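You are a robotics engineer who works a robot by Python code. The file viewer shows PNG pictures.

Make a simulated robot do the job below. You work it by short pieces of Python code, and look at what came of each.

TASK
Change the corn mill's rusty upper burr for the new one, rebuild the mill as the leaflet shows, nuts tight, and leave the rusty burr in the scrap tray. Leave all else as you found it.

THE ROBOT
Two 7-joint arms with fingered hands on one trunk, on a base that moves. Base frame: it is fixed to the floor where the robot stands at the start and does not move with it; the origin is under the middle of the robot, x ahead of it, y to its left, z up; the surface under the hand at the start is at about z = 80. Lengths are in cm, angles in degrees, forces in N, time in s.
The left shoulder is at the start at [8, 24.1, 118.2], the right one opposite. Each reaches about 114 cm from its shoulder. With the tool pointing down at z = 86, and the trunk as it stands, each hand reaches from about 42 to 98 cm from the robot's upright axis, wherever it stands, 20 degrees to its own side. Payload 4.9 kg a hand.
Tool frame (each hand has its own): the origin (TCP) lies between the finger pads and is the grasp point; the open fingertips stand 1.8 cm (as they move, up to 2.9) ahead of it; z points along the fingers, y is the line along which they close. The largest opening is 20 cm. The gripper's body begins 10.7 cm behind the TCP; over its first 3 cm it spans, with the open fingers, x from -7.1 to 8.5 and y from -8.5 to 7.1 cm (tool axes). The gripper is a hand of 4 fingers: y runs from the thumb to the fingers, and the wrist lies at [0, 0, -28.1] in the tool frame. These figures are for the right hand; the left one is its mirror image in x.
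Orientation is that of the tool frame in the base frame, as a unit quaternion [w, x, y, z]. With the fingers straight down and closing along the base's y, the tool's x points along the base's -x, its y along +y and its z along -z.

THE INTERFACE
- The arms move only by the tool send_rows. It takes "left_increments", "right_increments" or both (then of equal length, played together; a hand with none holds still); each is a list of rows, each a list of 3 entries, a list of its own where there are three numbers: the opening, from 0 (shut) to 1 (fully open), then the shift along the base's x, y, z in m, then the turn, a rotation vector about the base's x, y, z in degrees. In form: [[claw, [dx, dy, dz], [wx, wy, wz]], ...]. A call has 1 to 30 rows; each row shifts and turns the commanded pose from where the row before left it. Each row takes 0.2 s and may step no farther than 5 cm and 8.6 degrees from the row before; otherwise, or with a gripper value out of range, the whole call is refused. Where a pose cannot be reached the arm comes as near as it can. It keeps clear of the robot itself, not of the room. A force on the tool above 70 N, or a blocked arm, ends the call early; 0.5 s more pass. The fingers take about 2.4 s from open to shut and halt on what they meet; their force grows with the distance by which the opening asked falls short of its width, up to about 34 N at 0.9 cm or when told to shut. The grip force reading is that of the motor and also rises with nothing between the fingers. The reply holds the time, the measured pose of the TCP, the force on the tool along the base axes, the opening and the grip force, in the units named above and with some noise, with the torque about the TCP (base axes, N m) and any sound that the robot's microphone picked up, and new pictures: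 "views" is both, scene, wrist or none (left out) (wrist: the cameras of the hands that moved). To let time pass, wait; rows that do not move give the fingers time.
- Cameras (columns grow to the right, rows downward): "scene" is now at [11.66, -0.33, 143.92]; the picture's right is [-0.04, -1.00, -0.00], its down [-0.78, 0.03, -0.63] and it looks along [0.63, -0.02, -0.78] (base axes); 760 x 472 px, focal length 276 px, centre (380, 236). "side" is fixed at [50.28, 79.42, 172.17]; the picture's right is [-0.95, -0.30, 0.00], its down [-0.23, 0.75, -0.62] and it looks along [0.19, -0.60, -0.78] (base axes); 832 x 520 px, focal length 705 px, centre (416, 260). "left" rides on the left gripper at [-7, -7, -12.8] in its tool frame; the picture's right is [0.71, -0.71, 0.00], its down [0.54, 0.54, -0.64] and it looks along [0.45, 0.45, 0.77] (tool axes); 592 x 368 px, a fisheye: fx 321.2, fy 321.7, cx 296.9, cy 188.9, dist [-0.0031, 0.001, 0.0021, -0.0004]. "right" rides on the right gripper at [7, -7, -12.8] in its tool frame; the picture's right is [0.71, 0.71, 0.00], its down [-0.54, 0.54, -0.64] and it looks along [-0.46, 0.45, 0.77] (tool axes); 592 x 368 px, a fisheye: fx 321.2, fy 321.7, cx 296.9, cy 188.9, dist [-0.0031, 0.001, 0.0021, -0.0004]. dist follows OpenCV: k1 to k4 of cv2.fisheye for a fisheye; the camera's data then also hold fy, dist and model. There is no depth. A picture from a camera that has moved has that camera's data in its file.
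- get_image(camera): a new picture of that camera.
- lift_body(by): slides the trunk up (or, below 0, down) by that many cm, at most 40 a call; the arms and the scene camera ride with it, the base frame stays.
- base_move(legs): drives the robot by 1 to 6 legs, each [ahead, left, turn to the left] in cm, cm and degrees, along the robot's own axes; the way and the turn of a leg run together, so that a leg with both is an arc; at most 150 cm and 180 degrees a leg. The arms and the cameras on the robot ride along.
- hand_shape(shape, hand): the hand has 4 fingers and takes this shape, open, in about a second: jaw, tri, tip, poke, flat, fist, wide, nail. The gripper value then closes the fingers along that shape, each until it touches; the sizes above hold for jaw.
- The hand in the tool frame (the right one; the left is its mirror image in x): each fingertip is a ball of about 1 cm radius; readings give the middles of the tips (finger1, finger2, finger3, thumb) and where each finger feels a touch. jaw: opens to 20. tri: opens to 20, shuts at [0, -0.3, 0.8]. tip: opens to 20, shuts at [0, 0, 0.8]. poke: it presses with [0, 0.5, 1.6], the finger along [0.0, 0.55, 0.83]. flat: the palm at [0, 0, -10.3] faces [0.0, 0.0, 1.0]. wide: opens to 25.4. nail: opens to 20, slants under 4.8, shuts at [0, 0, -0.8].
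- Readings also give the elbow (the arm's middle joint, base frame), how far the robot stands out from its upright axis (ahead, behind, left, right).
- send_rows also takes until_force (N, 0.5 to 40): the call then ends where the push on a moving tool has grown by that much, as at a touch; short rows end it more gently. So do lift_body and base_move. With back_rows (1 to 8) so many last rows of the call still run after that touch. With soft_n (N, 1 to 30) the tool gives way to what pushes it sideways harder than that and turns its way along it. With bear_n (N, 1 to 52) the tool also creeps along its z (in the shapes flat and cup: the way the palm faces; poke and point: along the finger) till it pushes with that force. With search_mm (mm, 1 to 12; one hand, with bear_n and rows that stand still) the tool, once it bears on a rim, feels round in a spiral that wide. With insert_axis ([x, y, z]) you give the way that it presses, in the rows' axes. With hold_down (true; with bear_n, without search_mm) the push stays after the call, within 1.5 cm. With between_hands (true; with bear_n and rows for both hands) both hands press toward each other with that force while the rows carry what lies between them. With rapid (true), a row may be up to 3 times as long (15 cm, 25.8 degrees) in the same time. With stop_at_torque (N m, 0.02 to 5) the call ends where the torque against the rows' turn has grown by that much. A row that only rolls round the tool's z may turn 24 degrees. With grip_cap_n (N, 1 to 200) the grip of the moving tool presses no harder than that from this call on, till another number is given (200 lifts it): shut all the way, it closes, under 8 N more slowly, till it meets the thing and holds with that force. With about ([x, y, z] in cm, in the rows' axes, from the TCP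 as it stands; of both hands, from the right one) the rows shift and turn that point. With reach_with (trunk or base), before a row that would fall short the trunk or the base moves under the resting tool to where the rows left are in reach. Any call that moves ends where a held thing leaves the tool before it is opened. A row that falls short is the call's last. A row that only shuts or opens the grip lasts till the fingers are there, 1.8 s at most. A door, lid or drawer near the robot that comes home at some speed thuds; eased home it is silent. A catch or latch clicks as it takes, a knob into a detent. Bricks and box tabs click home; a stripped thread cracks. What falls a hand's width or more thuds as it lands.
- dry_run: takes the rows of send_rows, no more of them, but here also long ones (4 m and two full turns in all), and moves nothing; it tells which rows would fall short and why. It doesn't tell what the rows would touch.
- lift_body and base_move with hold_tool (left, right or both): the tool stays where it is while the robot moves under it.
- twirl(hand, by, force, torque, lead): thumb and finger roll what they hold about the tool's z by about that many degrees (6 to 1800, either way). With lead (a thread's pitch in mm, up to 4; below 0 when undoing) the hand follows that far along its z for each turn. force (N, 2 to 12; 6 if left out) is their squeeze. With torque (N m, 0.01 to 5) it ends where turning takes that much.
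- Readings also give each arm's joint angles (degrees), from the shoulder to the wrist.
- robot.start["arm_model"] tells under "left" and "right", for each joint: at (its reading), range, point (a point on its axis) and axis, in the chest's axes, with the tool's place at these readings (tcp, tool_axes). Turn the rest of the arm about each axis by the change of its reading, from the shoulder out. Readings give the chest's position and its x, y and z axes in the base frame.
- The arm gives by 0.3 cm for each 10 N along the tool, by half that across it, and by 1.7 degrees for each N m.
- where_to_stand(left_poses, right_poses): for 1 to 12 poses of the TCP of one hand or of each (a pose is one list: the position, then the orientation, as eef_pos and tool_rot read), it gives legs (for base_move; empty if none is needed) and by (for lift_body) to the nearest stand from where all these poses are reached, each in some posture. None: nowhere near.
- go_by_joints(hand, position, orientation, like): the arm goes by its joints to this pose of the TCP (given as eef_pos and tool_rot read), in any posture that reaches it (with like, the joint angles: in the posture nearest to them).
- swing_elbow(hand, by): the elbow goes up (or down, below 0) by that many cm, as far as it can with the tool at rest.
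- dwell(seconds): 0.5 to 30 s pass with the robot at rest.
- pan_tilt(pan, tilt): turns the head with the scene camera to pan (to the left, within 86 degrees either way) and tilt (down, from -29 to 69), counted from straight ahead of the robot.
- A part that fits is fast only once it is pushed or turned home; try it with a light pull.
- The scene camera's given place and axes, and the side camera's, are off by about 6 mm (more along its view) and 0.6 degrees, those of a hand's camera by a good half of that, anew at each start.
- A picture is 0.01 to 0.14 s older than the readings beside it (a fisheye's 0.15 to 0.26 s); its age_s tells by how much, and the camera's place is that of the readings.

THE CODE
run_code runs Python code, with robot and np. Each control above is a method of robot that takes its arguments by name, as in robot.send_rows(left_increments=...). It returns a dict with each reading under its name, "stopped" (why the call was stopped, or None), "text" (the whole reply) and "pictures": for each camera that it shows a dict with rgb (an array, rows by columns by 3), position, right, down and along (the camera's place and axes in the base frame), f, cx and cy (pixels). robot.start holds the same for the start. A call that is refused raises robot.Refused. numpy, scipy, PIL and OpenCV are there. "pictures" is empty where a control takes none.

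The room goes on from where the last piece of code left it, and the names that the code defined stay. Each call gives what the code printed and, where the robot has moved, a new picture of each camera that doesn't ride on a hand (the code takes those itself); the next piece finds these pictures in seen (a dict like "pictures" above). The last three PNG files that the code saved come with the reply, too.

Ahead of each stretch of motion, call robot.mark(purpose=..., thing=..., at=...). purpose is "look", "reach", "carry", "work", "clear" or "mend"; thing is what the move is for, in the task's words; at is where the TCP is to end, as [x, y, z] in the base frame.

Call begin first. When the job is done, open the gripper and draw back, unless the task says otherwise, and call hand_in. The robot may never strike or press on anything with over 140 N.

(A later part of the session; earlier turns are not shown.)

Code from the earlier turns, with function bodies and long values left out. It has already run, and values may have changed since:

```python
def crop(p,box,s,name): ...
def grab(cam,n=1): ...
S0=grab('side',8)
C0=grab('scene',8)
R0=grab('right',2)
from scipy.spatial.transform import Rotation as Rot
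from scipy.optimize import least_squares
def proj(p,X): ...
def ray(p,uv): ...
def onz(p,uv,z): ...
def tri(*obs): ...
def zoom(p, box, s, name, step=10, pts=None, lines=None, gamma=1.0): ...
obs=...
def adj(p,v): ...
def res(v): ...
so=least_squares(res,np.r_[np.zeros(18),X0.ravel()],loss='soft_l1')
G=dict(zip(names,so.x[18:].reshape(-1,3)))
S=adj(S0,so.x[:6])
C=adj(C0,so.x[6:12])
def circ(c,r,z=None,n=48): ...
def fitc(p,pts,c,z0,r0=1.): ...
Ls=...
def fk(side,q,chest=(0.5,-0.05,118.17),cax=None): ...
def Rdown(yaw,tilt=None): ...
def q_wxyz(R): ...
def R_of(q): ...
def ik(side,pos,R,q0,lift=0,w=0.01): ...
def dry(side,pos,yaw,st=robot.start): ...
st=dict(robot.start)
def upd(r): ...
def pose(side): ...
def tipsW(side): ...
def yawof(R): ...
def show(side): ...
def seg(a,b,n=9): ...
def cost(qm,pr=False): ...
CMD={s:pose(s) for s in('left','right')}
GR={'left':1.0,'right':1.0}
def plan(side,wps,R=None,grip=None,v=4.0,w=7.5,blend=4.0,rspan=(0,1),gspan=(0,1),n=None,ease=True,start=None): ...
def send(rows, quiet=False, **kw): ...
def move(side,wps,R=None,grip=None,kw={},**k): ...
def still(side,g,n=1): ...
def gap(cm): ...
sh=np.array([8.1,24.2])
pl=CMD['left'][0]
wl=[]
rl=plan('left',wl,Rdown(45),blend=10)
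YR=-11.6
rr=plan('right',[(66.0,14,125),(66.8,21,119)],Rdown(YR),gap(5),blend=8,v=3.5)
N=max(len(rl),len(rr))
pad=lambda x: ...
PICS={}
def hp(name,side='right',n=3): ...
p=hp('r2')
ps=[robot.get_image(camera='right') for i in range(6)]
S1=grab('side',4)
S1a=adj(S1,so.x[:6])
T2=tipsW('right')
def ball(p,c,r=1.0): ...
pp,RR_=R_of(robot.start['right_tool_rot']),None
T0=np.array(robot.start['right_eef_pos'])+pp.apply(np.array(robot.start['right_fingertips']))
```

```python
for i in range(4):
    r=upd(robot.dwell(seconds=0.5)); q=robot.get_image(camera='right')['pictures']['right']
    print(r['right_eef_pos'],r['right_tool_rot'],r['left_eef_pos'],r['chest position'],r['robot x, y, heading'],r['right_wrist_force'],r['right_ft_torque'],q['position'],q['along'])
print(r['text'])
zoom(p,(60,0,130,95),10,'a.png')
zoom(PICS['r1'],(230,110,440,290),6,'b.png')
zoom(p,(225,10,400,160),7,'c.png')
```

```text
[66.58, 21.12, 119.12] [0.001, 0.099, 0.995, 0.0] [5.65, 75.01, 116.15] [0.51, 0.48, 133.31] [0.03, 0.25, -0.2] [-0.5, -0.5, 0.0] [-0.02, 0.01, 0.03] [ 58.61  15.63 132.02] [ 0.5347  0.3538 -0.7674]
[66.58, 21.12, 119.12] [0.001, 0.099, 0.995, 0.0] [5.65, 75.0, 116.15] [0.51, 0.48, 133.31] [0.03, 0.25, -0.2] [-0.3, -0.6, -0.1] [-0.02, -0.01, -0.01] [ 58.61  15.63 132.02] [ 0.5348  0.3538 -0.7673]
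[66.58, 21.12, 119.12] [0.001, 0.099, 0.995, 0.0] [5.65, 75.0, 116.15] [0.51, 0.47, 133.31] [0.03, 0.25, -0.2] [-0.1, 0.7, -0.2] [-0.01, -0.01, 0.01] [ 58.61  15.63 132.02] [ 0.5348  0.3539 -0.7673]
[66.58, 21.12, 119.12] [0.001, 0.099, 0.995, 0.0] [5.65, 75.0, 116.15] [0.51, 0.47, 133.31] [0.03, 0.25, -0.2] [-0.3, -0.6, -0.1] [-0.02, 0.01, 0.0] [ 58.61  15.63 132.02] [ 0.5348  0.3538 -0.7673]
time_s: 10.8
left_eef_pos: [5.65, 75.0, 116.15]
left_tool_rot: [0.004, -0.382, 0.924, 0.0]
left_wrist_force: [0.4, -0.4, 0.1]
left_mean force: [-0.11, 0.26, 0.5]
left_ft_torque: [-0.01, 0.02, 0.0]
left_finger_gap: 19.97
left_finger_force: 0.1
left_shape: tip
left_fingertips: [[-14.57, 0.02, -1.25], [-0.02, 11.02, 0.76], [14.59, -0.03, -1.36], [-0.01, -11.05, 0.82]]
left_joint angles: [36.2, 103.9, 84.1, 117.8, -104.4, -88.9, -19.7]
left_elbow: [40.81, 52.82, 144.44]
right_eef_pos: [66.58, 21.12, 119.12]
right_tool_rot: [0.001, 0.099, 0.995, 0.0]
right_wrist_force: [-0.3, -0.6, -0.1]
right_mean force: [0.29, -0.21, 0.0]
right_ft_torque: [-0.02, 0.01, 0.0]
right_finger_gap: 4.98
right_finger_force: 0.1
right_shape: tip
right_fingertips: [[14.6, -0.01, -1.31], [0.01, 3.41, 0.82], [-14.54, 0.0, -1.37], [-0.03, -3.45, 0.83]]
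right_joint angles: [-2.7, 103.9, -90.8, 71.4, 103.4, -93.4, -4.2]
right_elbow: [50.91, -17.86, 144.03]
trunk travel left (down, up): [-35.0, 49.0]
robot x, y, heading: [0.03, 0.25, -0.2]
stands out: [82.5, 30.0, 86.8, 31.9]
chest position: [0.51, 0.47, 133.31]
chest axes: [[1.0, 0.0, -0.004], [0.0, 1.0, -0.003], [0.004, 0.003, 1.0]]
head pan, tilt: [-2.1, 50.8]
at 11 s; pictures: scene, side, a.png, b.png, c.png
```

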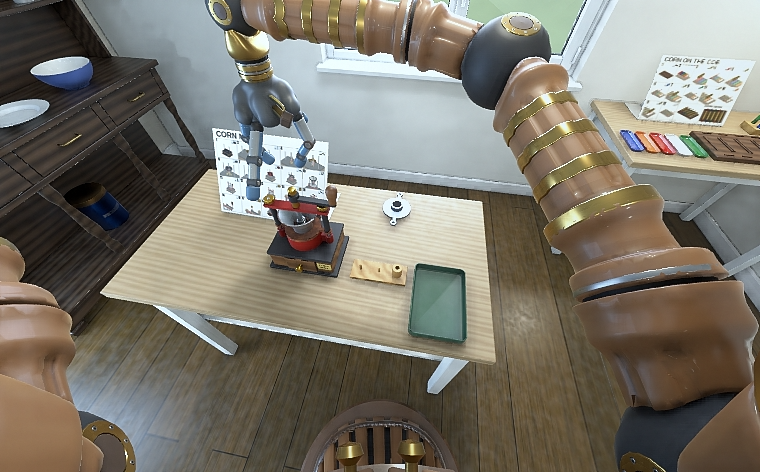

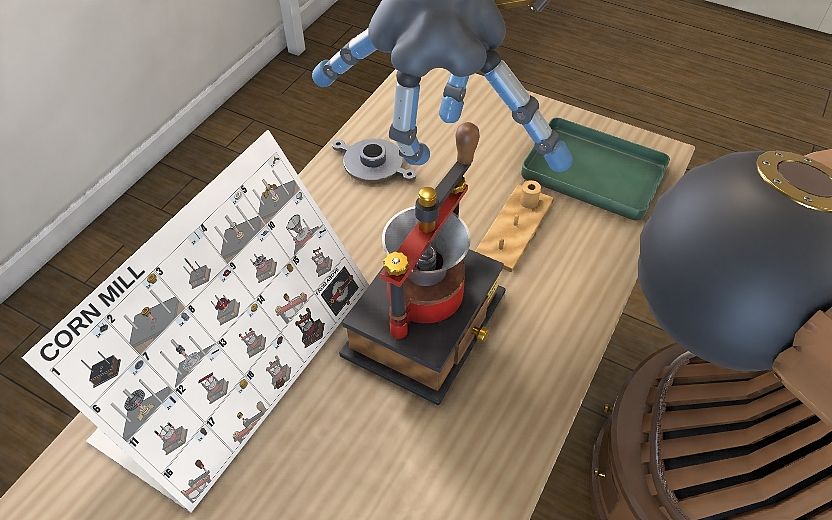

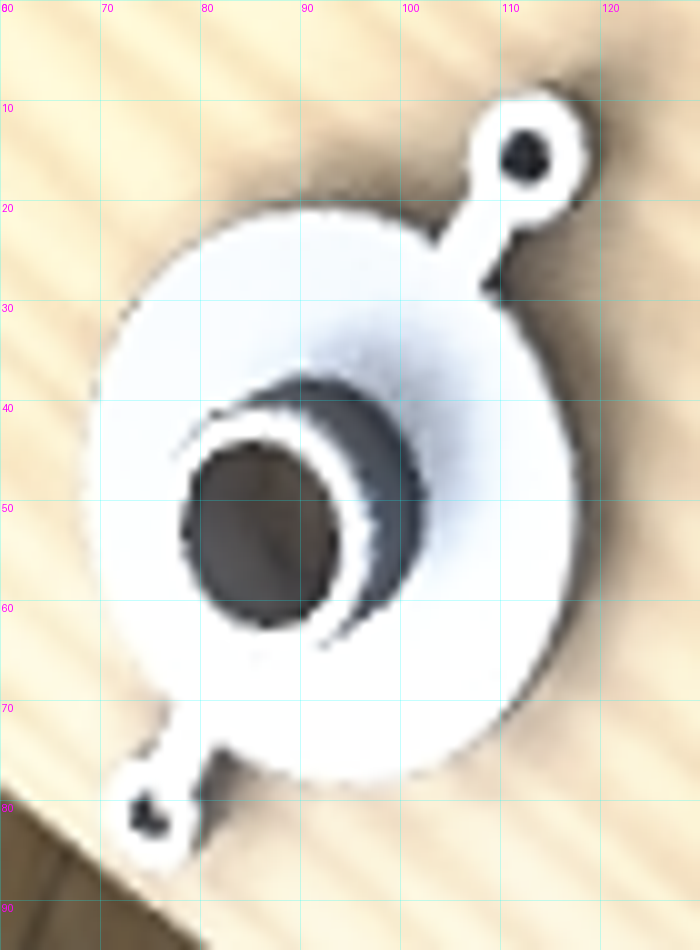

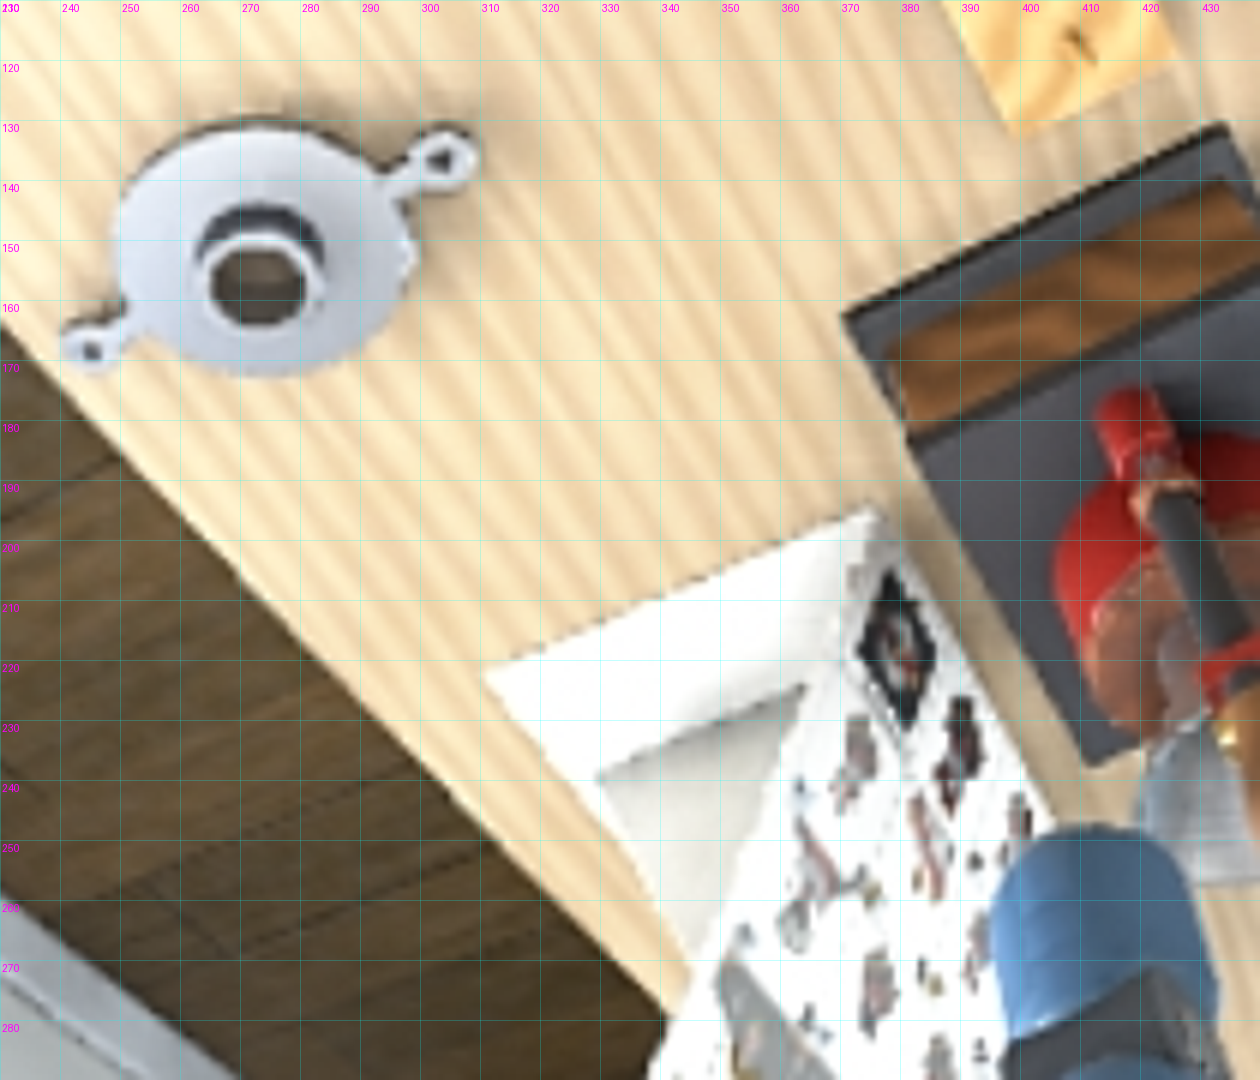

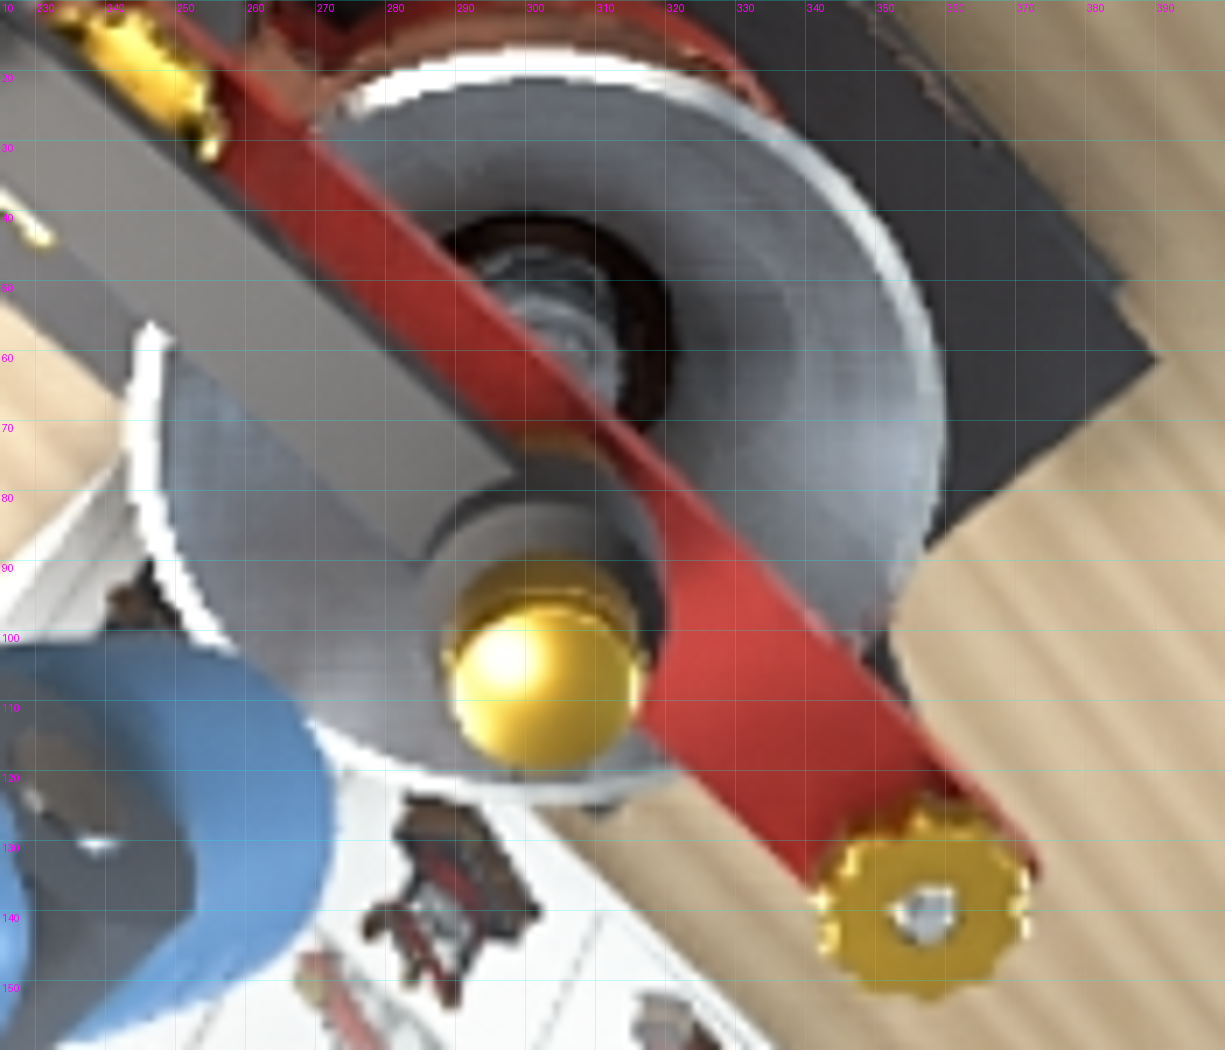

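```python
def adjh(p,v):
    # v in the camera's own axes
    B=np.array([p['right'],p['down'],p['along']]).T
    return adj(p,np.r_[B@v[:3],B@v[3:6]])
PICS['r0']=R0
OB={n:{('r0' if c=='R' else c):uv for c,uv in o.items()} for n,o in obs.items()}
def add(pic,**k):
    for n,uv in k.items(): OB.setdefault(n,{})[pic]=uv
add('r1',hnear=(303.5,136.7),hfar=(245.3,168.6),btop=(273,157.8),bFR=(434.5,132),bBR=(370,163),tBR=(381,184.5),tBL=(412,238))
add('r2',hnear=(112.5,15.6),hfar=(75,81.7),btop=(86,53.3),rodL=(357.5,140.8),brFL=(373.7,135),tFL=(390.5,61.3),tBR=(205.8,36.3),cap=(302.8,108),lfTL=(344.5,341))
add('S',tBL=(343,322),lfTL=(23,357),cap=(427.3,194))
add('C',cap=(273,138.5))
EQ=[('brFL','brFR'),('tFL','tFR'),('tFL','tBR'),('tFL','tBL'),('bFL','bFR'),('bFL','bBR'),('pFL','pBR'),('pFL','pFR'),('hfar','hnear'),('peg1','peg2')]
KNOWN={}
def BA(v0=None):
    global CAL,G,S,C
    names=list(OB)
    def cams(v): 
        d={k:adjh(PICS[k],v[12:18]) for k in {c for o in OB.values() for c in o}-{'S','C'}}; d['S']=adj(S0,v[:6]); d['C']=adj(C0,v[6:12]); return d
    v0=np.zeros(18) if v0 is None else v0
    cs=cams(v0); X0=np.array([tri(*[(cs[c],uv) for c,uv in OB[n].items()])[0] if len(OB[n])>1 else G[n] for n in names])
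    def res(v):
        cs=cams(v); X=v[18:].reshape(-1,3); r=[]
        for n,x in zip(names,X):
            for c,uv in OB[n].items(): r+=list((proj(cs[c],x)[0]-uv)/0.5)
        r+=list(v[:12]/np.array([.5]*3+[.45]*3+[.5]*3+[.45]*3))+list(v[12:18]/np.array([.1,.2,.25,.25,.25,.25]))
        d=dict(zip(names,X))
        for a,b in EQ: r.append((d[a][2]-d[b][2])/0.05)
        for n,(x,s) in KNOWN.items(): r+=list((d[n]-x)/s)
        return np.array(r)
    s=least_squares(res,np.r_[v0,X0.ravel()],loss='soft_l1'); CAL=s.x[:18]; G=dict(zip(names,s.x[18:].reshape(-1,3)))
    cs=cams(s.x); S=cs['S'];C=cs['C']
    print(CAL.reshape(3,6).round(2))
    for n in names: print(n,G[n].round(2),{c:round(float(np.linalg.norm(proj(cs[c],G[n])[0]-uv)),1) for c,uv in OB[n].items()})
BA()
def H(name): return adjh(PICS[name],CAL[12:18])
print('centre',(G['tFL']+G['tBR'])/2,(G['tFR']+G['tBL'])/2)
```

```text
[[ 0.01  0.17 -0.1   0.29 -0.34  0.12]
 [-0.3   0.53 -0.07 -0.39  0.11  0.42]
 [-0.03  0.06  0.01  0.11  0.14 -0.19]]
rodL [ 68.95  29.7  105.  ] {'S': 0.4, 'C': 0.5, 'r2': 0.4}
brFL [ 67.96  31.52 103.32] {'S': 0.3, 'C': 0.3, 'r2': 0.2}
brFR [ 64.25  13.07 103.3 ] {'S': 0.3, 'C': 0.4}
tFL [61.91 33.59 88.92] {'S': 0.3, 'C': 0.1, 'r2': 0.2}
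tFR [57.93 13.57 88.92] {'S': 0.5, 'C': 0.3, 'r0': 1.0}
tBR [73.05 10.37 88.91] {'C': 0.1, 'r0': 0.4, 'r1': 1.5, 'r2': 0.3}
bFL [61.58 34.61 81.64] {'S': 0.1, 'C': 0.2}
bFR [57.18 12.49 81.64] {'S': 0.6, 'C': 0.4, 'r0': 0.8, 'r1': 0.2}
bBR [73.47  9.22 81.64] {'C': 0.3, 'r0': 0.7, 'r1': 1.5}
pFL [57.04  8.4  81.81] {'S': 0.3, 'C': 0.6, 'r0': 0.1}
pBR [ 60.13 -10.5   81.81] {'S': 0.3, 'C': 0.4, 'r0': 0.1}
pFR [53.47 -9.06 81.81] {'C': 0.3, 'r0': 0.1}
peg1 [59.65  4.78 83.9 ] {'S': 0.2, 'C': 0.4, 'r0': 0.1}
peg2 [58.43 -1.12 83.9 ] {'S': 0.7, 'C': 0.2, 'r0': 0.5}
hfar [ 94.56 -10.61  82.28] {'S': 0.4, 'C': 0.1, 'r0': 0.5, 'r1': 0.2, 'r2': 0.2}
hnear [79.34 -7.01 82.25] {'S': 0.3, 'C': 0.3, 'r0': 0.1, 'r1': 0.7, 'r2': 0.2}
btop [86.9  -8.83 84.21] {'S': 0.2, 'C': 0.1, 'r0': 0.3, 'r1': 0.4, 'r2': 0.2}
sock [57.36 -6.73 85.64] {'S': 0.2, 'C': 0.1, 'r0': 0.2}
lfTR [ 92.41  14.84 107.39] {'S': 0.1, 'C': 0.1}
knob [ 65.17  11.18 110.56] {'S': 0.1, 'C': 0.2}
tBL [77.08 30.43 88.94] {'r1': 0.7, 'S': 0.3}
cap [ 67.33  21.97 109.47] {'r2': 0.2, 'S': 0.2, 'C': 0.4}
lfTL [101.95  55.51 107.51] {'r2': 0.0, 'S': 0.0}
centre [67.4795218  21.97538137 88.91254053] [67.50776093 21.99967481 88.93080683]
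at 11 s; pictures: none, as the robot has not moved
```

```python
M=np.array([67.36,21.99]); U=np.array([np.cos(np.radians(78.5)),np.sin(np.radians(78.5))]); V=np.array([U[1],-U[0]])
RL=M+7.85*U; RR=M-7.85*U
Ls=[circ(M,1.05,108.1),circ(M,1.05,109.5),circ(M,1.47,108.05),circ(M,1.47,105.9),circ(M,1.05,103.35),circ(M,5.85,101.2),circ(RL,1.55,104.85),circ(RR,1.55,104.85)]
zoom(H('r2'),(225,10,400,160),7,'a.png',step=0,lines=Ls)
zoom(S,(375,170,475,290),10,'b.png',step=0,lines=Ls)
```

```text
at 11 s; pictures: a.png, b.png
```

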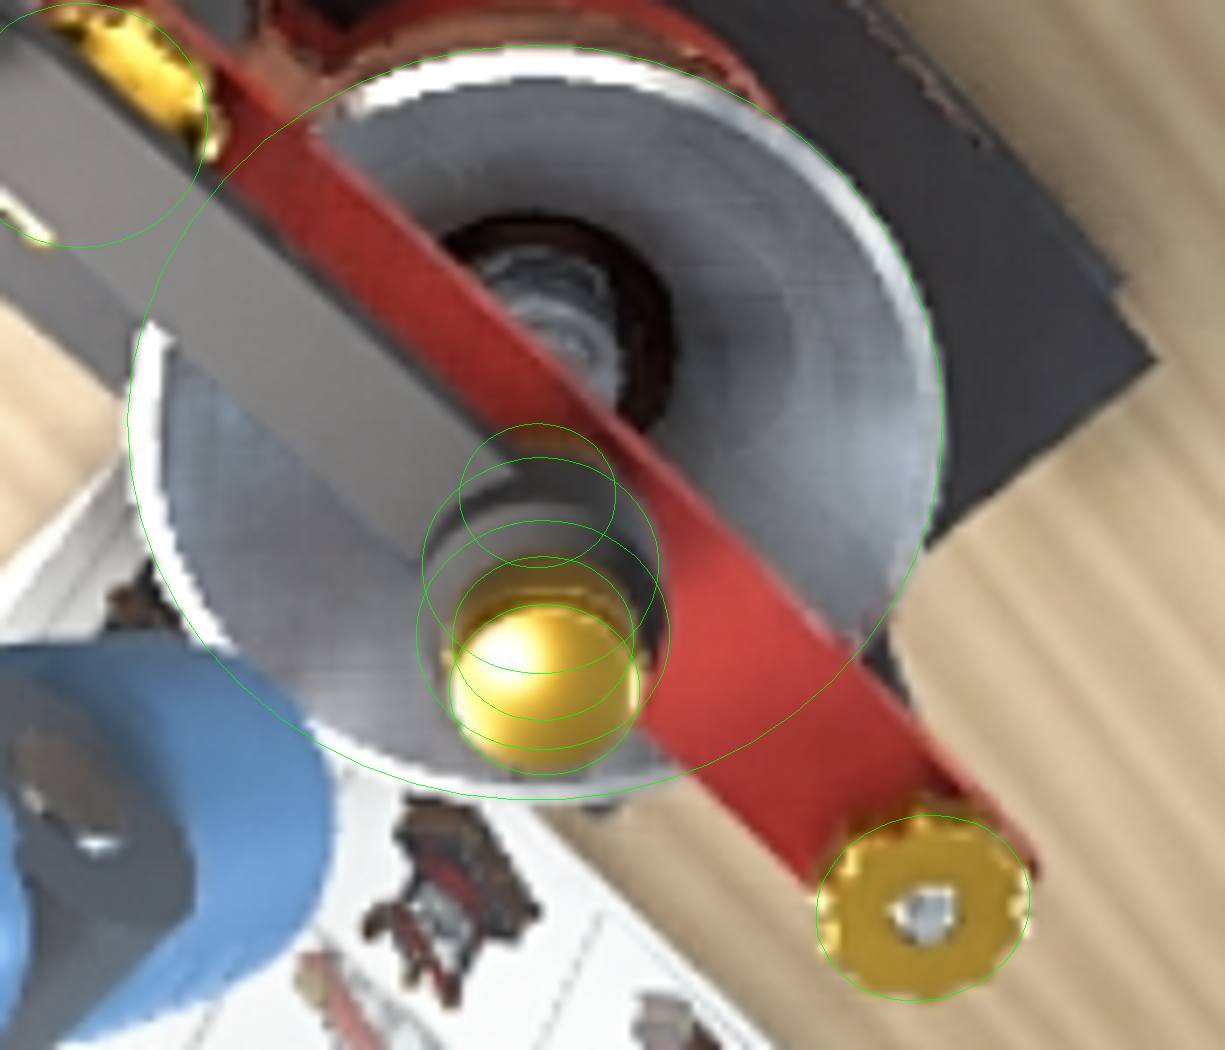

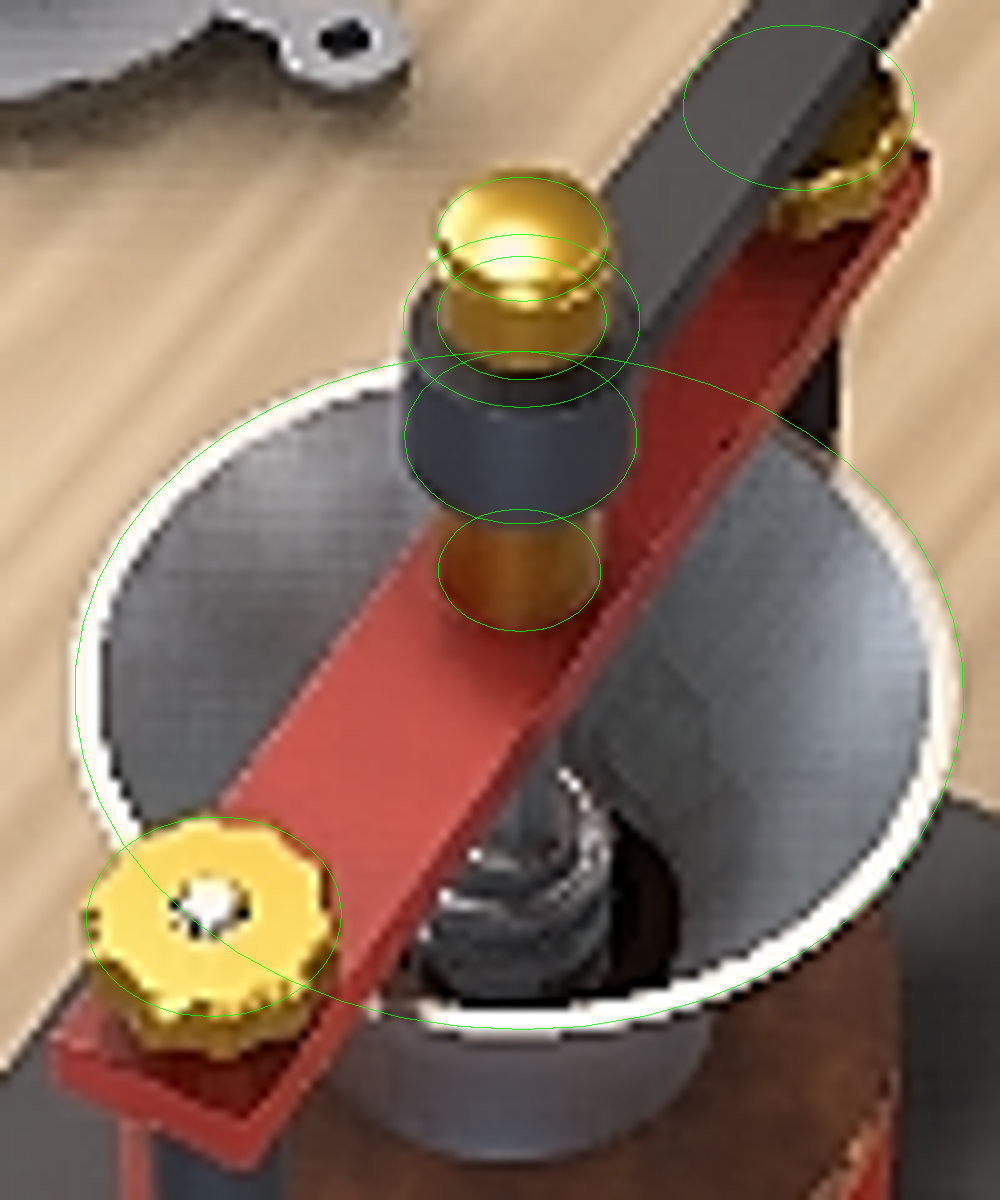

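```python
def goto(side,wps,R=None,grip=None,kw={},**k):
    # aim at the measured pose, allowing for the standing offset between aim and reading
    CMD[side]=(pose(side)[0],CMD[side][1])
    return move(side,wps,R,grip,kw=kw,**k)
robot.mark(purpose='reach',thing='cap nut',at=[67.36,21.99,109.5])
goto('right',[(67.36,21.99,114),(67.36,21.99,109.5)],grip=gap(3.8),v=2.0,blend=2)
p=hp('r3'); T=tipsW('right')
zoom(H('r3'),(200,60,420,260),5,'a.png',step=0,lines=Ls[:3]+[ball(p,t) for t in T])
zoom(adj(grab('side',2),CAL[:6]),(375,140,485,250),9,'b.png',step=0,lines=Ls[:3]+[ball(S,t) for t in T])
```

```text
right t 13.0 pos [ 67.45  21.86 109.58] yaw -11.4 z [ 0.002 -0.    -1.   ] F [-0.5, -0.1, -0.2] T [0.0, -0.02, -0.02] gap 3.79 grip 0.1 stop None
   tips [[14.21, -0.03, -1.02], [-0.04, 2.58, 0.69], [-14.13, 0.01, -0.98], [-0.01, -2.65, 0.65]] q [-3.5, 98.0, -95.6, 71.9, 99.2, -87.1, -3.8] {}
   cmd-meas [-0.09  0.13 -0.08]
    ["right joints allow a turn about the tool's z of: [180.0, -160.0]"]
at 13 s; pictures: scene, side, a.png, b.png
```

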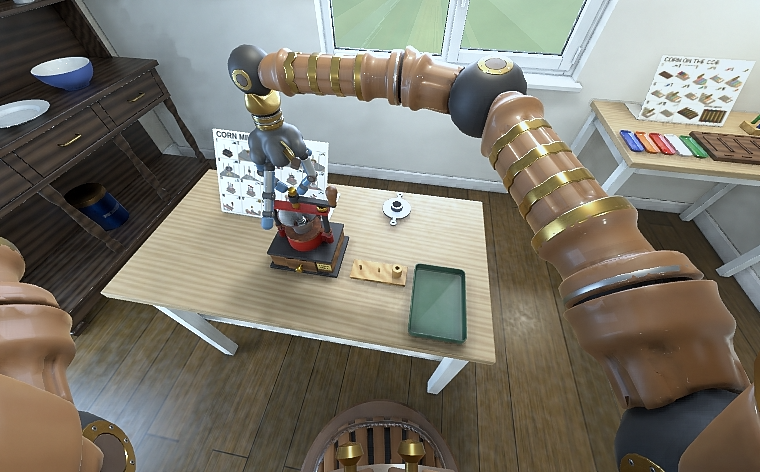

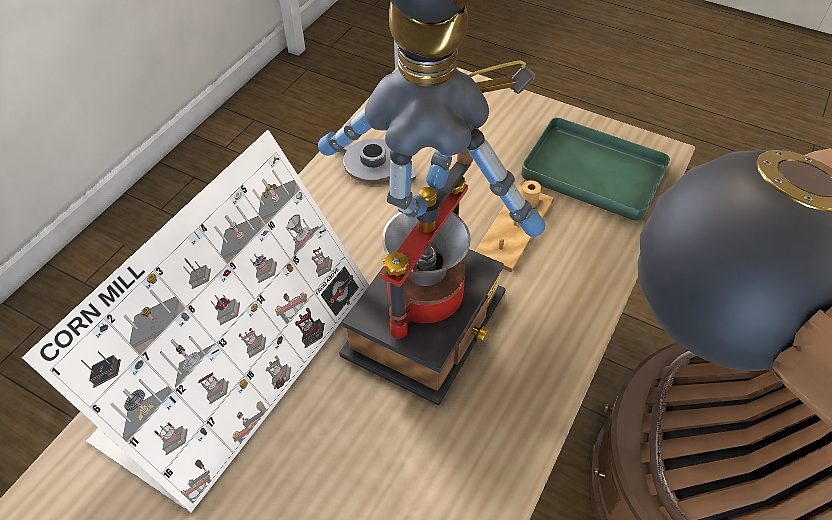

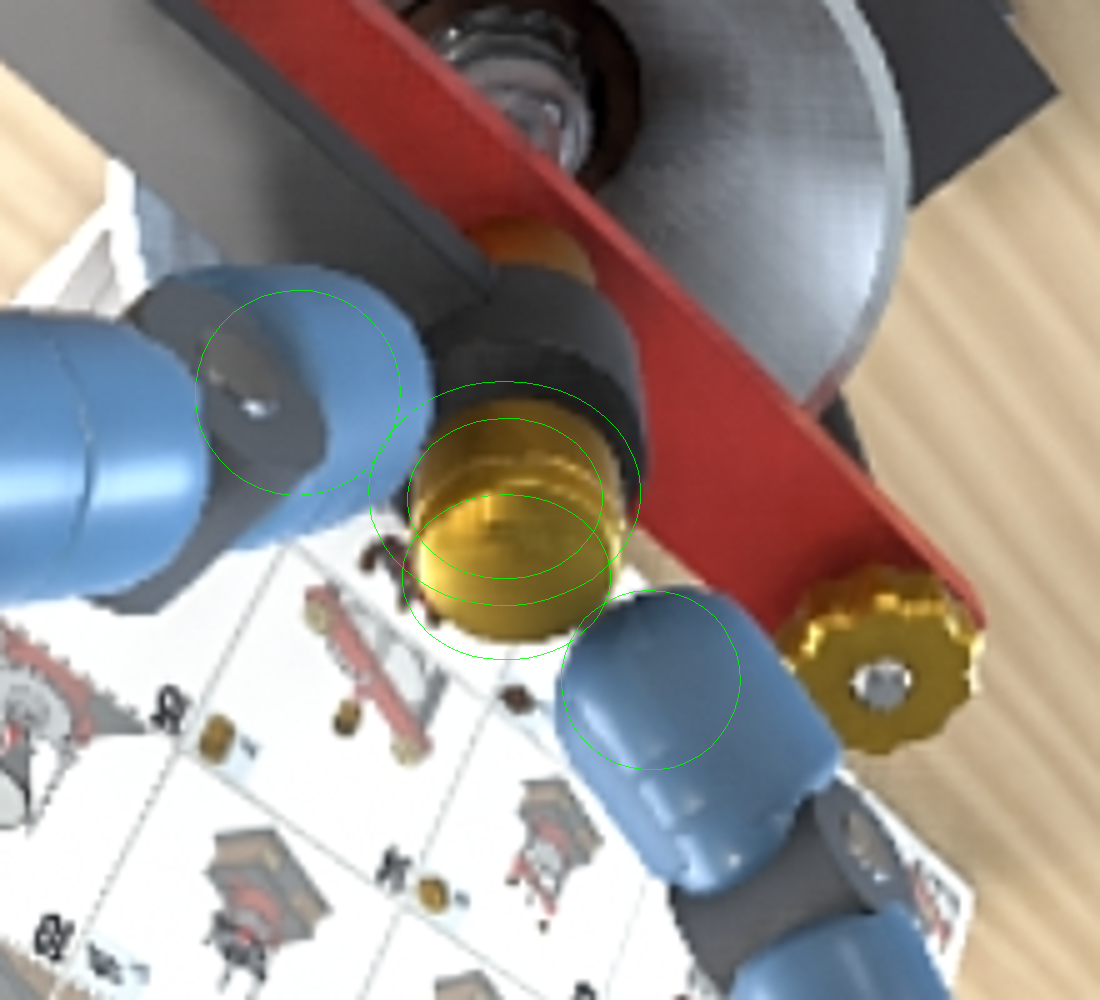

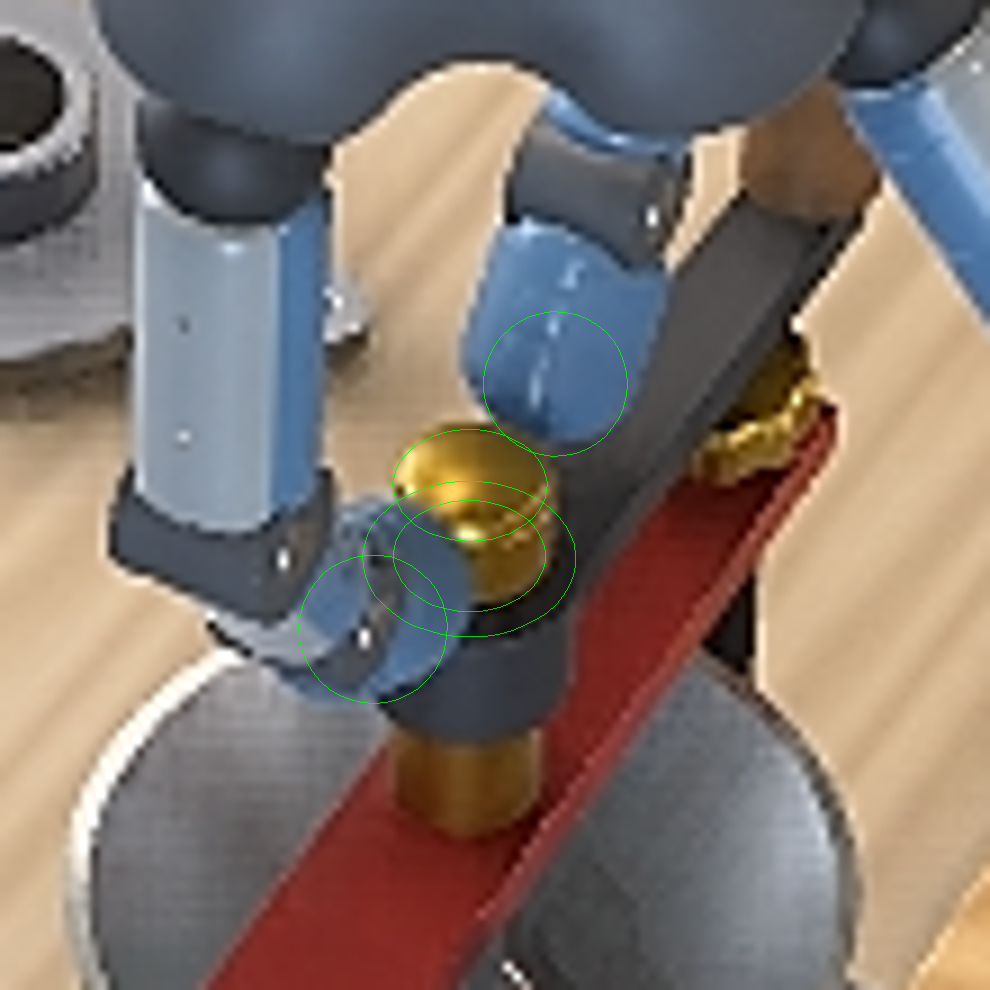

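```python
r=upd(robot.dwell(seconds=0.5)); show('right')
print(PICS['r3']['position'])
p=hp('r3'); T=tipsW('right'); print(p['position'], pose('right')[1].inv().apply(p['position']-pose('right')[0]))
zoom(H('r3'),(200,60,420,260),5,'a.png',step=10,lines=Ls[:3]+[ball(p,t) for t in T])
```

```text
right t 13.5 pos [ 67.45  21.87 109.59] yaw -11.4 z [ 0.002 -0.    -1.   ] F [0.7, 0.1, -0.4] T [-0.01, 0.02, 0.01] gap 3.79 grip 0.0 stop None
   tips [[14.57, -0.03, -1.3], [0.04, 2.86, 0.75], [-14.58, -0.03, -1.31], [0.03, -2.87, 0.81]] q [-3.5, 98.0, -95.6, 71.9, 99.2, -87.1, -3.8] {}
[ 59.23  16.32 122.3 ]
[ 59.23  16.33 122.31] [  6.94188581  -7.04856954 -12.73523808]
at 14 s; pictures: scene, side, a.png
```

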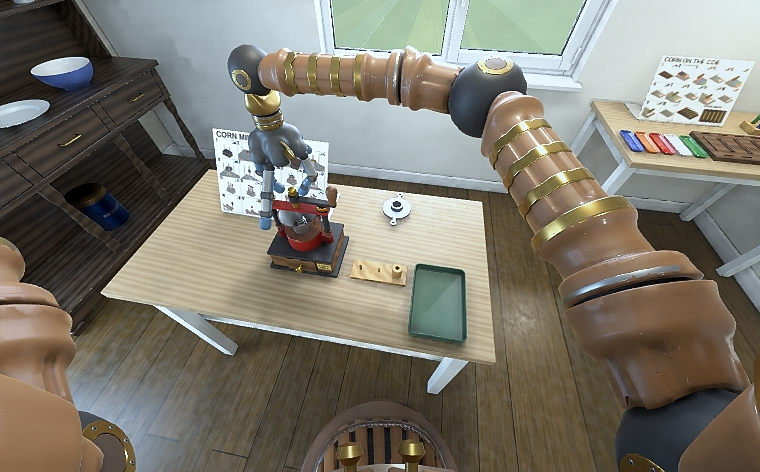

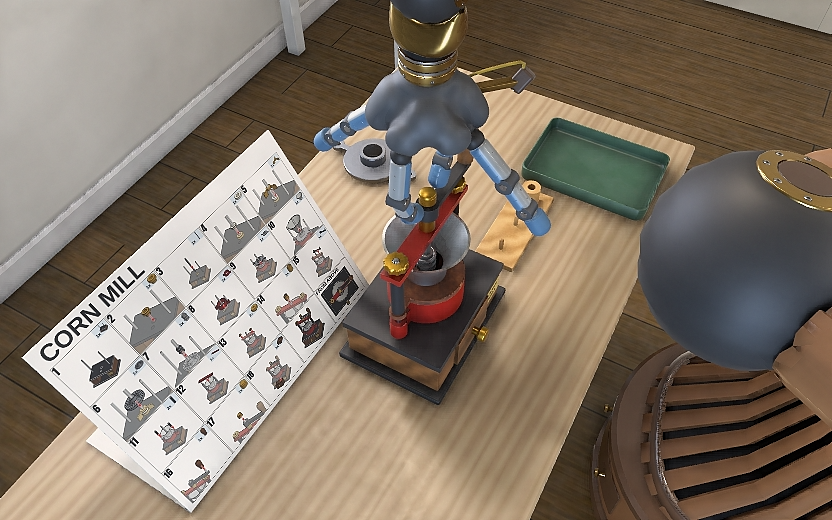

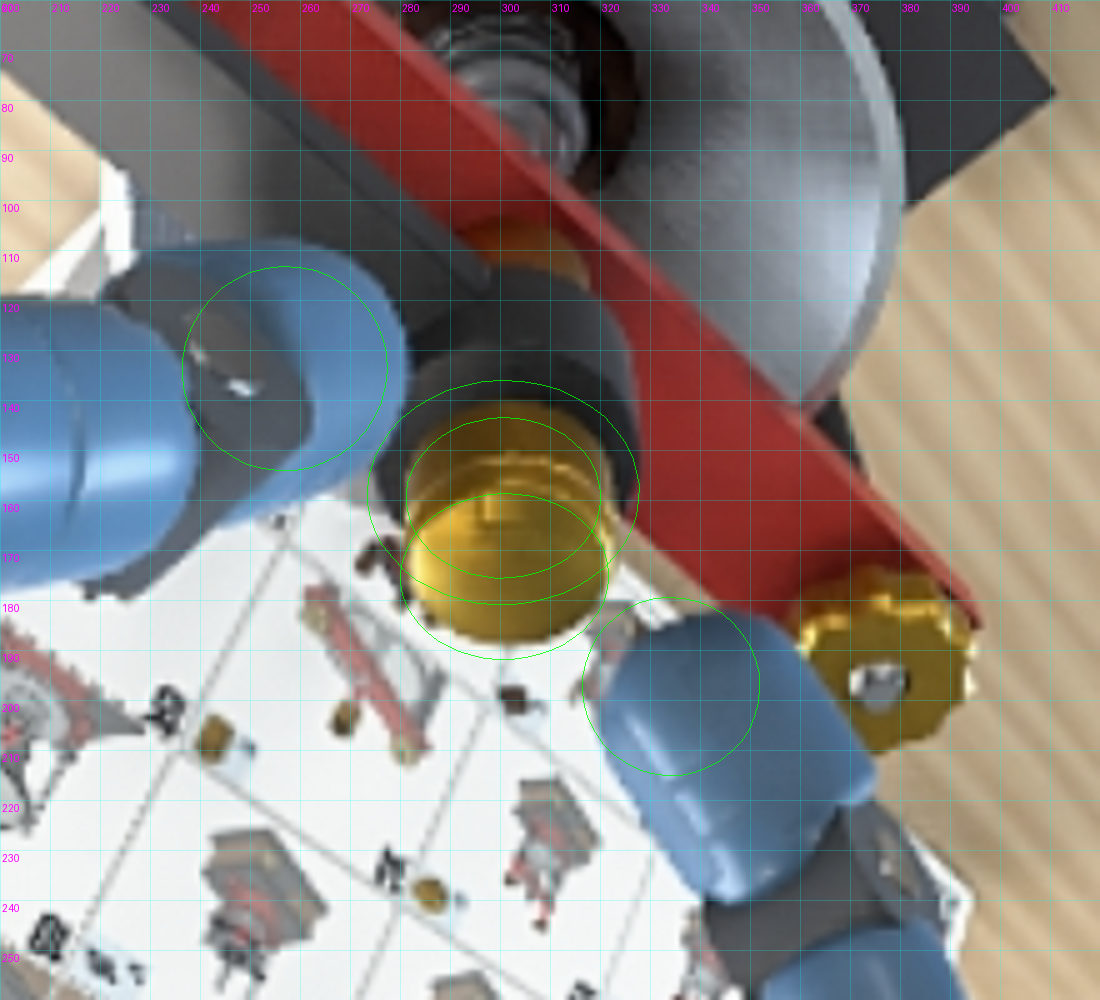

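```python
add('r3',rodL=(376,197.8),brFL=(396.3,184.3),tFL=(411,78.3),cap=(301.5,172))
zoom(p,(0,0,592,368),2.5,'a.png',step=20)
BA(CAL)
zoom(H('r3'),(260,90,340,200),10,'b.png',step=10,lines=[circ(G['cap'],1.05),circ(G['cap'],1.08,107.9),circ(G['cap'],1.47,107.6),circ(G['cap'],1.47,105.7),circ(G['cap'],1.05,G['brFL'][2])])
```

```text
[[ 0.01  0.31 -0.23  0.23 -0.17  0.09]
 [-0.49  0.54 -0.08 -0.42  0.25  0.39]
 [-0.03  0.06 -0.04  0.43  0.28 -0.08]]
rodL [ 68.74  29.74 104.84] {'S': 0.3, 'C': 0.6, 'r2': 0.2, 'r3': 0.5}
brFL [ 67.71  31.53 103.11] {'S': 0.1, 'C': 0.5, 'r2': 1.2, 'r3': 0.7}
brFR [ 64.03  13.04 103.1 ] {'S': 0.2, 'C': 0.3}
tFL [61.63 33.59 88.73] {'S': 0.2, 'C': 0.2, 'r2': 0.3, 'r3': 0.2}
tFR [57.66 13.54 88.73] {'S': 0.6, 'C': 0.3, 'r0': 1.3}
tBR [72.79 10.32 88.72] {'C': 0.2, 'r0': 0.3, 'r1': 1.8, 'r2': 0.3}
bFL [61.29 34.62 81.47] {'S': 0.1, 'C': 0.2}
bFR [56.85 12.46 81.47] {'S': 0.4, 'C': 0.5, 'r0': 1.0, 'r1': 0.5}
bBR [73.18  9.17 81.47] {'C': 0.4, 'r0': 0.7, 'r1': 1.8}
pFL [56.75  8.39 81.67] {'S': 0.2, 'C': 0.6, 'r0': 0.2}
pBR [ 59.84 -10.55  81.67] {'S': 0.4, 'C': 0.3, 'r0': 0.1}
pFR [53.17 -9.08 81.67] {'C': 0.3, 'r0': 0.2}
peg1 [59.37  4.76 83.75] {'S': 0.2, 'C': 0.4, 'r0': 0.1}
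peg2 [58.14 -1.15 83.75] {'S': 0.6, 'C': 0.2, 'r0': 0.5}
hfar [ 94.26 -10.69  82.03] {'S': 0.2, 'C': 0.1, 'r0': 0.5, 'r1': 0.4, 'r2': 0.3}
hnear [79.06 -7.08 82.02] {'S': 0.3, 'C': 0.3, 'r0': 0.2, 'r1': 0.8, 'r2': 0.2}
btop [86.63 -8.9  83.98] {'S': 0.2, 'C': 0.2, 'r0': 0.4, 'r1': 0.7, 'r2': 0.2}
sock [57.07 -6.75 85.51] {'S': 0.1, 'C': 0.1, 'r0': 0.1}
lfTR [ 92.22  14.83 107.14] {'S': 0.0, 'C': 0.1}
knob [ 64.97  11.17 110.39] {'S': 0.1, 'C': 0.2}
tBL [76.81 30.43 88.74] {'r1': 0.7, 'S': 0.3}
cap [ 67.19  21.96 109.25] {'r2': 0.5, 'S': 0.2, 'C': 0.6, 'r3': 0.3}
lfTL [101.8   55.53 107.2 ] {'r2': 0.2, 'S': 0.1}
at 14 s; pictures: a.png, b.png
```

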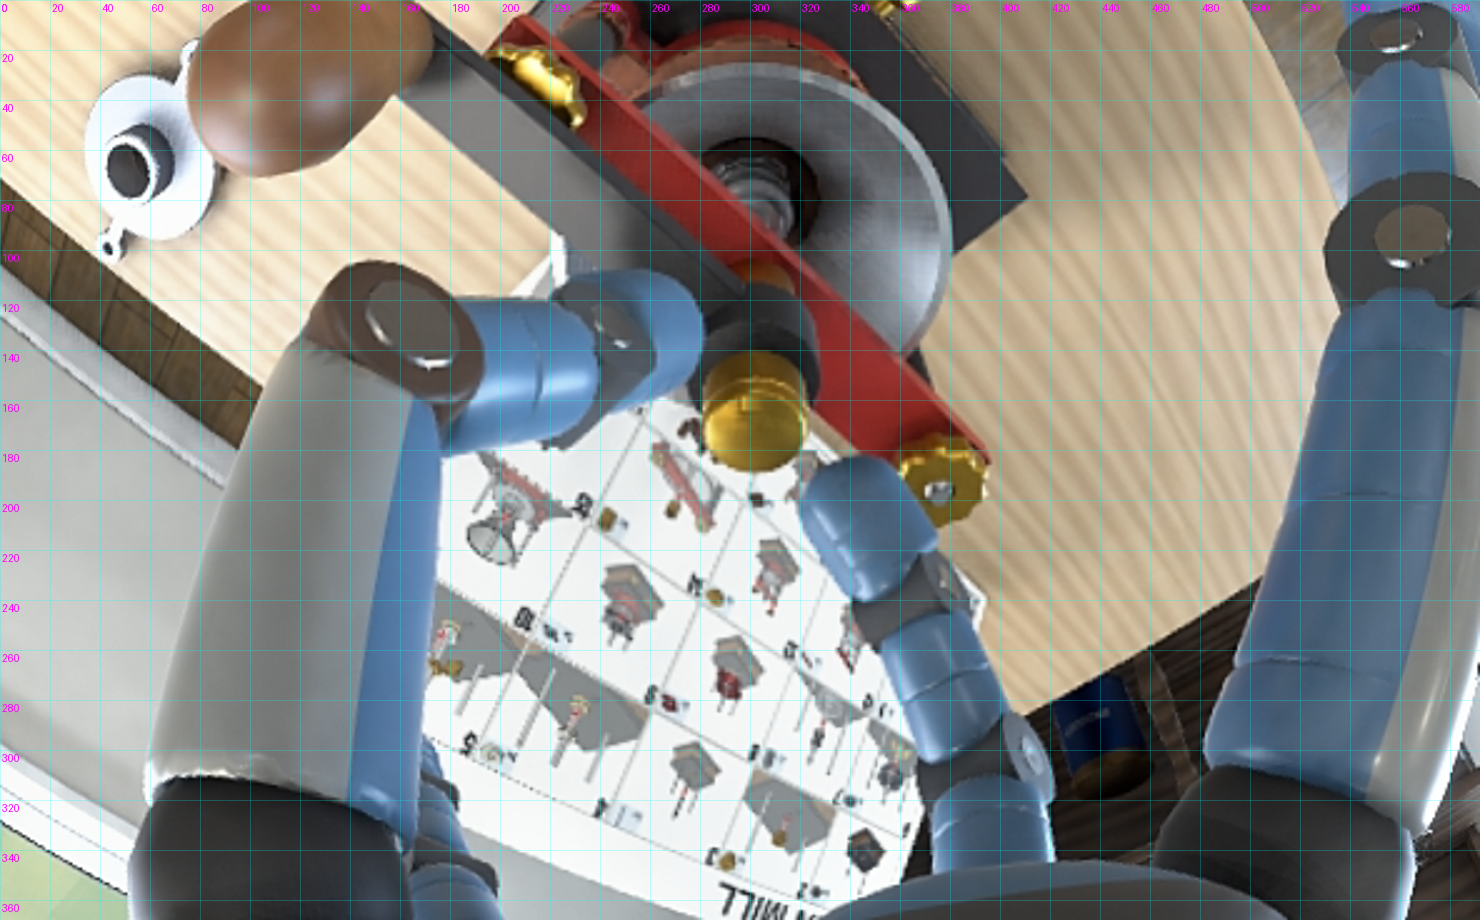

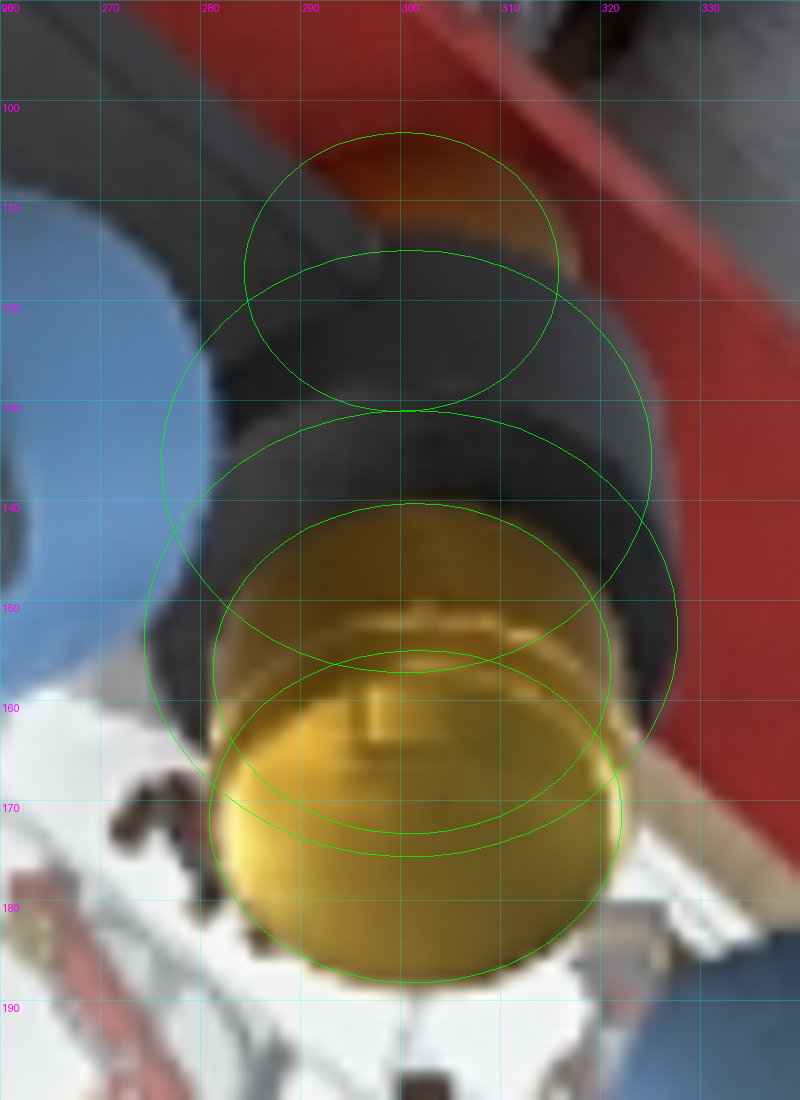

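```python
robot.mark(purpose='reach',thing='cap nut',at=[67.2,21.96,109.25])
CMD['right']=(pose('right')[0],CMD['right'][1])
rows=plan('right',[(67.2,21.96,109.25)],n=1)+still('right',0.0,1)
send({'right':rows},grip_cap_n=6)
r=upd(robot.dwell(seconds=0.5)); show('right'); print(r['text'])
p=hp('r4'); T=tipsW('right'); print(T)
zoom(H('r4'),(200,60,420,260),5,'a.png',step=10,lines=[ball(p,t) for t in T])
```

```text
right t 15.0 pos [ 67.1   21.92 109.25] yaw -11.4 z [ 0.002 -0.002 -1.   ] F [0.2, -1.1, 0.8] T [0.01, -0.03, -0.01] gap 1.56 grip 6.0 stop None
   tips [[14.04, -0.03, -0.87], [0.06, 1.84, 0.87], [-14.07, 0.0, -0.88], [-0.08, -1.86, 0.8]] q [-3.5, 97.8, -95.6, 72.3, 99.0, -86.9, -3.4] {'right_touch': [None, [-0.17, 1.07, 0.95], None, [-0.14, -1.11, 0.78]]}
   cmd-meas [0.1  0.04 0.  ]
    ["right joints allow a turn about the tool's z of: [180.0, -160.0]"]
right t 15.5 pos [ 67.11  21.91 109.24] yaw -11.4 z [ 0.002 -0.002 -1.   ] F [0.0, -0.9, -0.9] T [0.04, -0.01, 0.0] gap 1.59 grip 6.3 stop None
   tips [[12.89, 0.01, -0.14], [-0.07, 1.8, 0.84], [-12.89, 0.03, -0.17], [-0.08, -1.86, 0.8]] q [-3.5, 97.8, -95.6, 72.3, 99.0, -86.9, -3.4] {'right_touch': [None, [-0.12, 0.97, 0.93], None, [-0.12, -1.04, 0.82]]}
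time_s: 15.5
left_eef_pos: [5.65, 75.0, 116.16]
left_tool_rot: [0.004, -0.382, 0.924, 0.0]
left_wrist_force: [0.3, -0.2, 0.6]
left_mean force: [0.08, -0.32, -0.07]
left_ft_torque: [-0.01, 0.04, -0.01]
left_finger_gap: 19.97
left_finger_force: 0.1
left_shape: tip
left_fingertips: [[-14.57, 0.02, -1.25], [-0.02, 11.02, 0.76], [14.59, -0.03, -1.36], [-0.01, -11.05, 0.82]]
left_joint angles: [36.3, 103.8, 84.3, 117.9, -104.3, -88.8, -19.7]
left_elbow: [40.81, 52.82, 144.44]
right_eef_pos: [67.11, 21.91, 109.24]
right_tool_rot: [0.001, 0.099, 0.995, -0.001]
right_wrist_force: [0.0, -0.9, -0.9]
right_mean force: [-0.19, -0.91, 0.08]
right_ft_torque: [0.04, -0.01, 0.0]
right_finger_gap: 1.59
right_finger_force: 6.3
right_shape: tip
right_fingertips: [[12.89, 0.01, -0.14], [-0.07, 1.8, 0.84], [-12.89, 0.03, -0.17], [-0.08, -1.86, 0.8]]
right_touch: [-, [-0.12, 0.97, 0.93], -, [-0.12, -1.04, 0.82]]
right_joint angles: [-3.5, 97.8, -95.6, 72.3, 99.0, -86.9, -3.4]
right_elbow: [51.93, -17.42, 138.99]
trunk travel left (down, up): [-35.0, 49.0]
robot x, y, heading: [0.03, 0.25, -0.2]
stands out: [81.2, 30.0, 86.8, 31.9]
chest position: [0.62, 0.48, 133.28]
chest axes: [[1.0, 0.0, -0.0041], [0.0, 1.0, -0.003], [0.0041, 0.003, 1.0]]
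head pan, tilt: [-2.1, 50.8]
[[ 54.47445857  24.45998028 109.35177335]
 [ 67.53481563  23.65907556 108.39693039]
 [ 79.75286765  19.39991383 109.43815372]
 [ 66.8233599   20.06895566 108.44351196]]
at 15 s; pictures: scene, side, a.png
```

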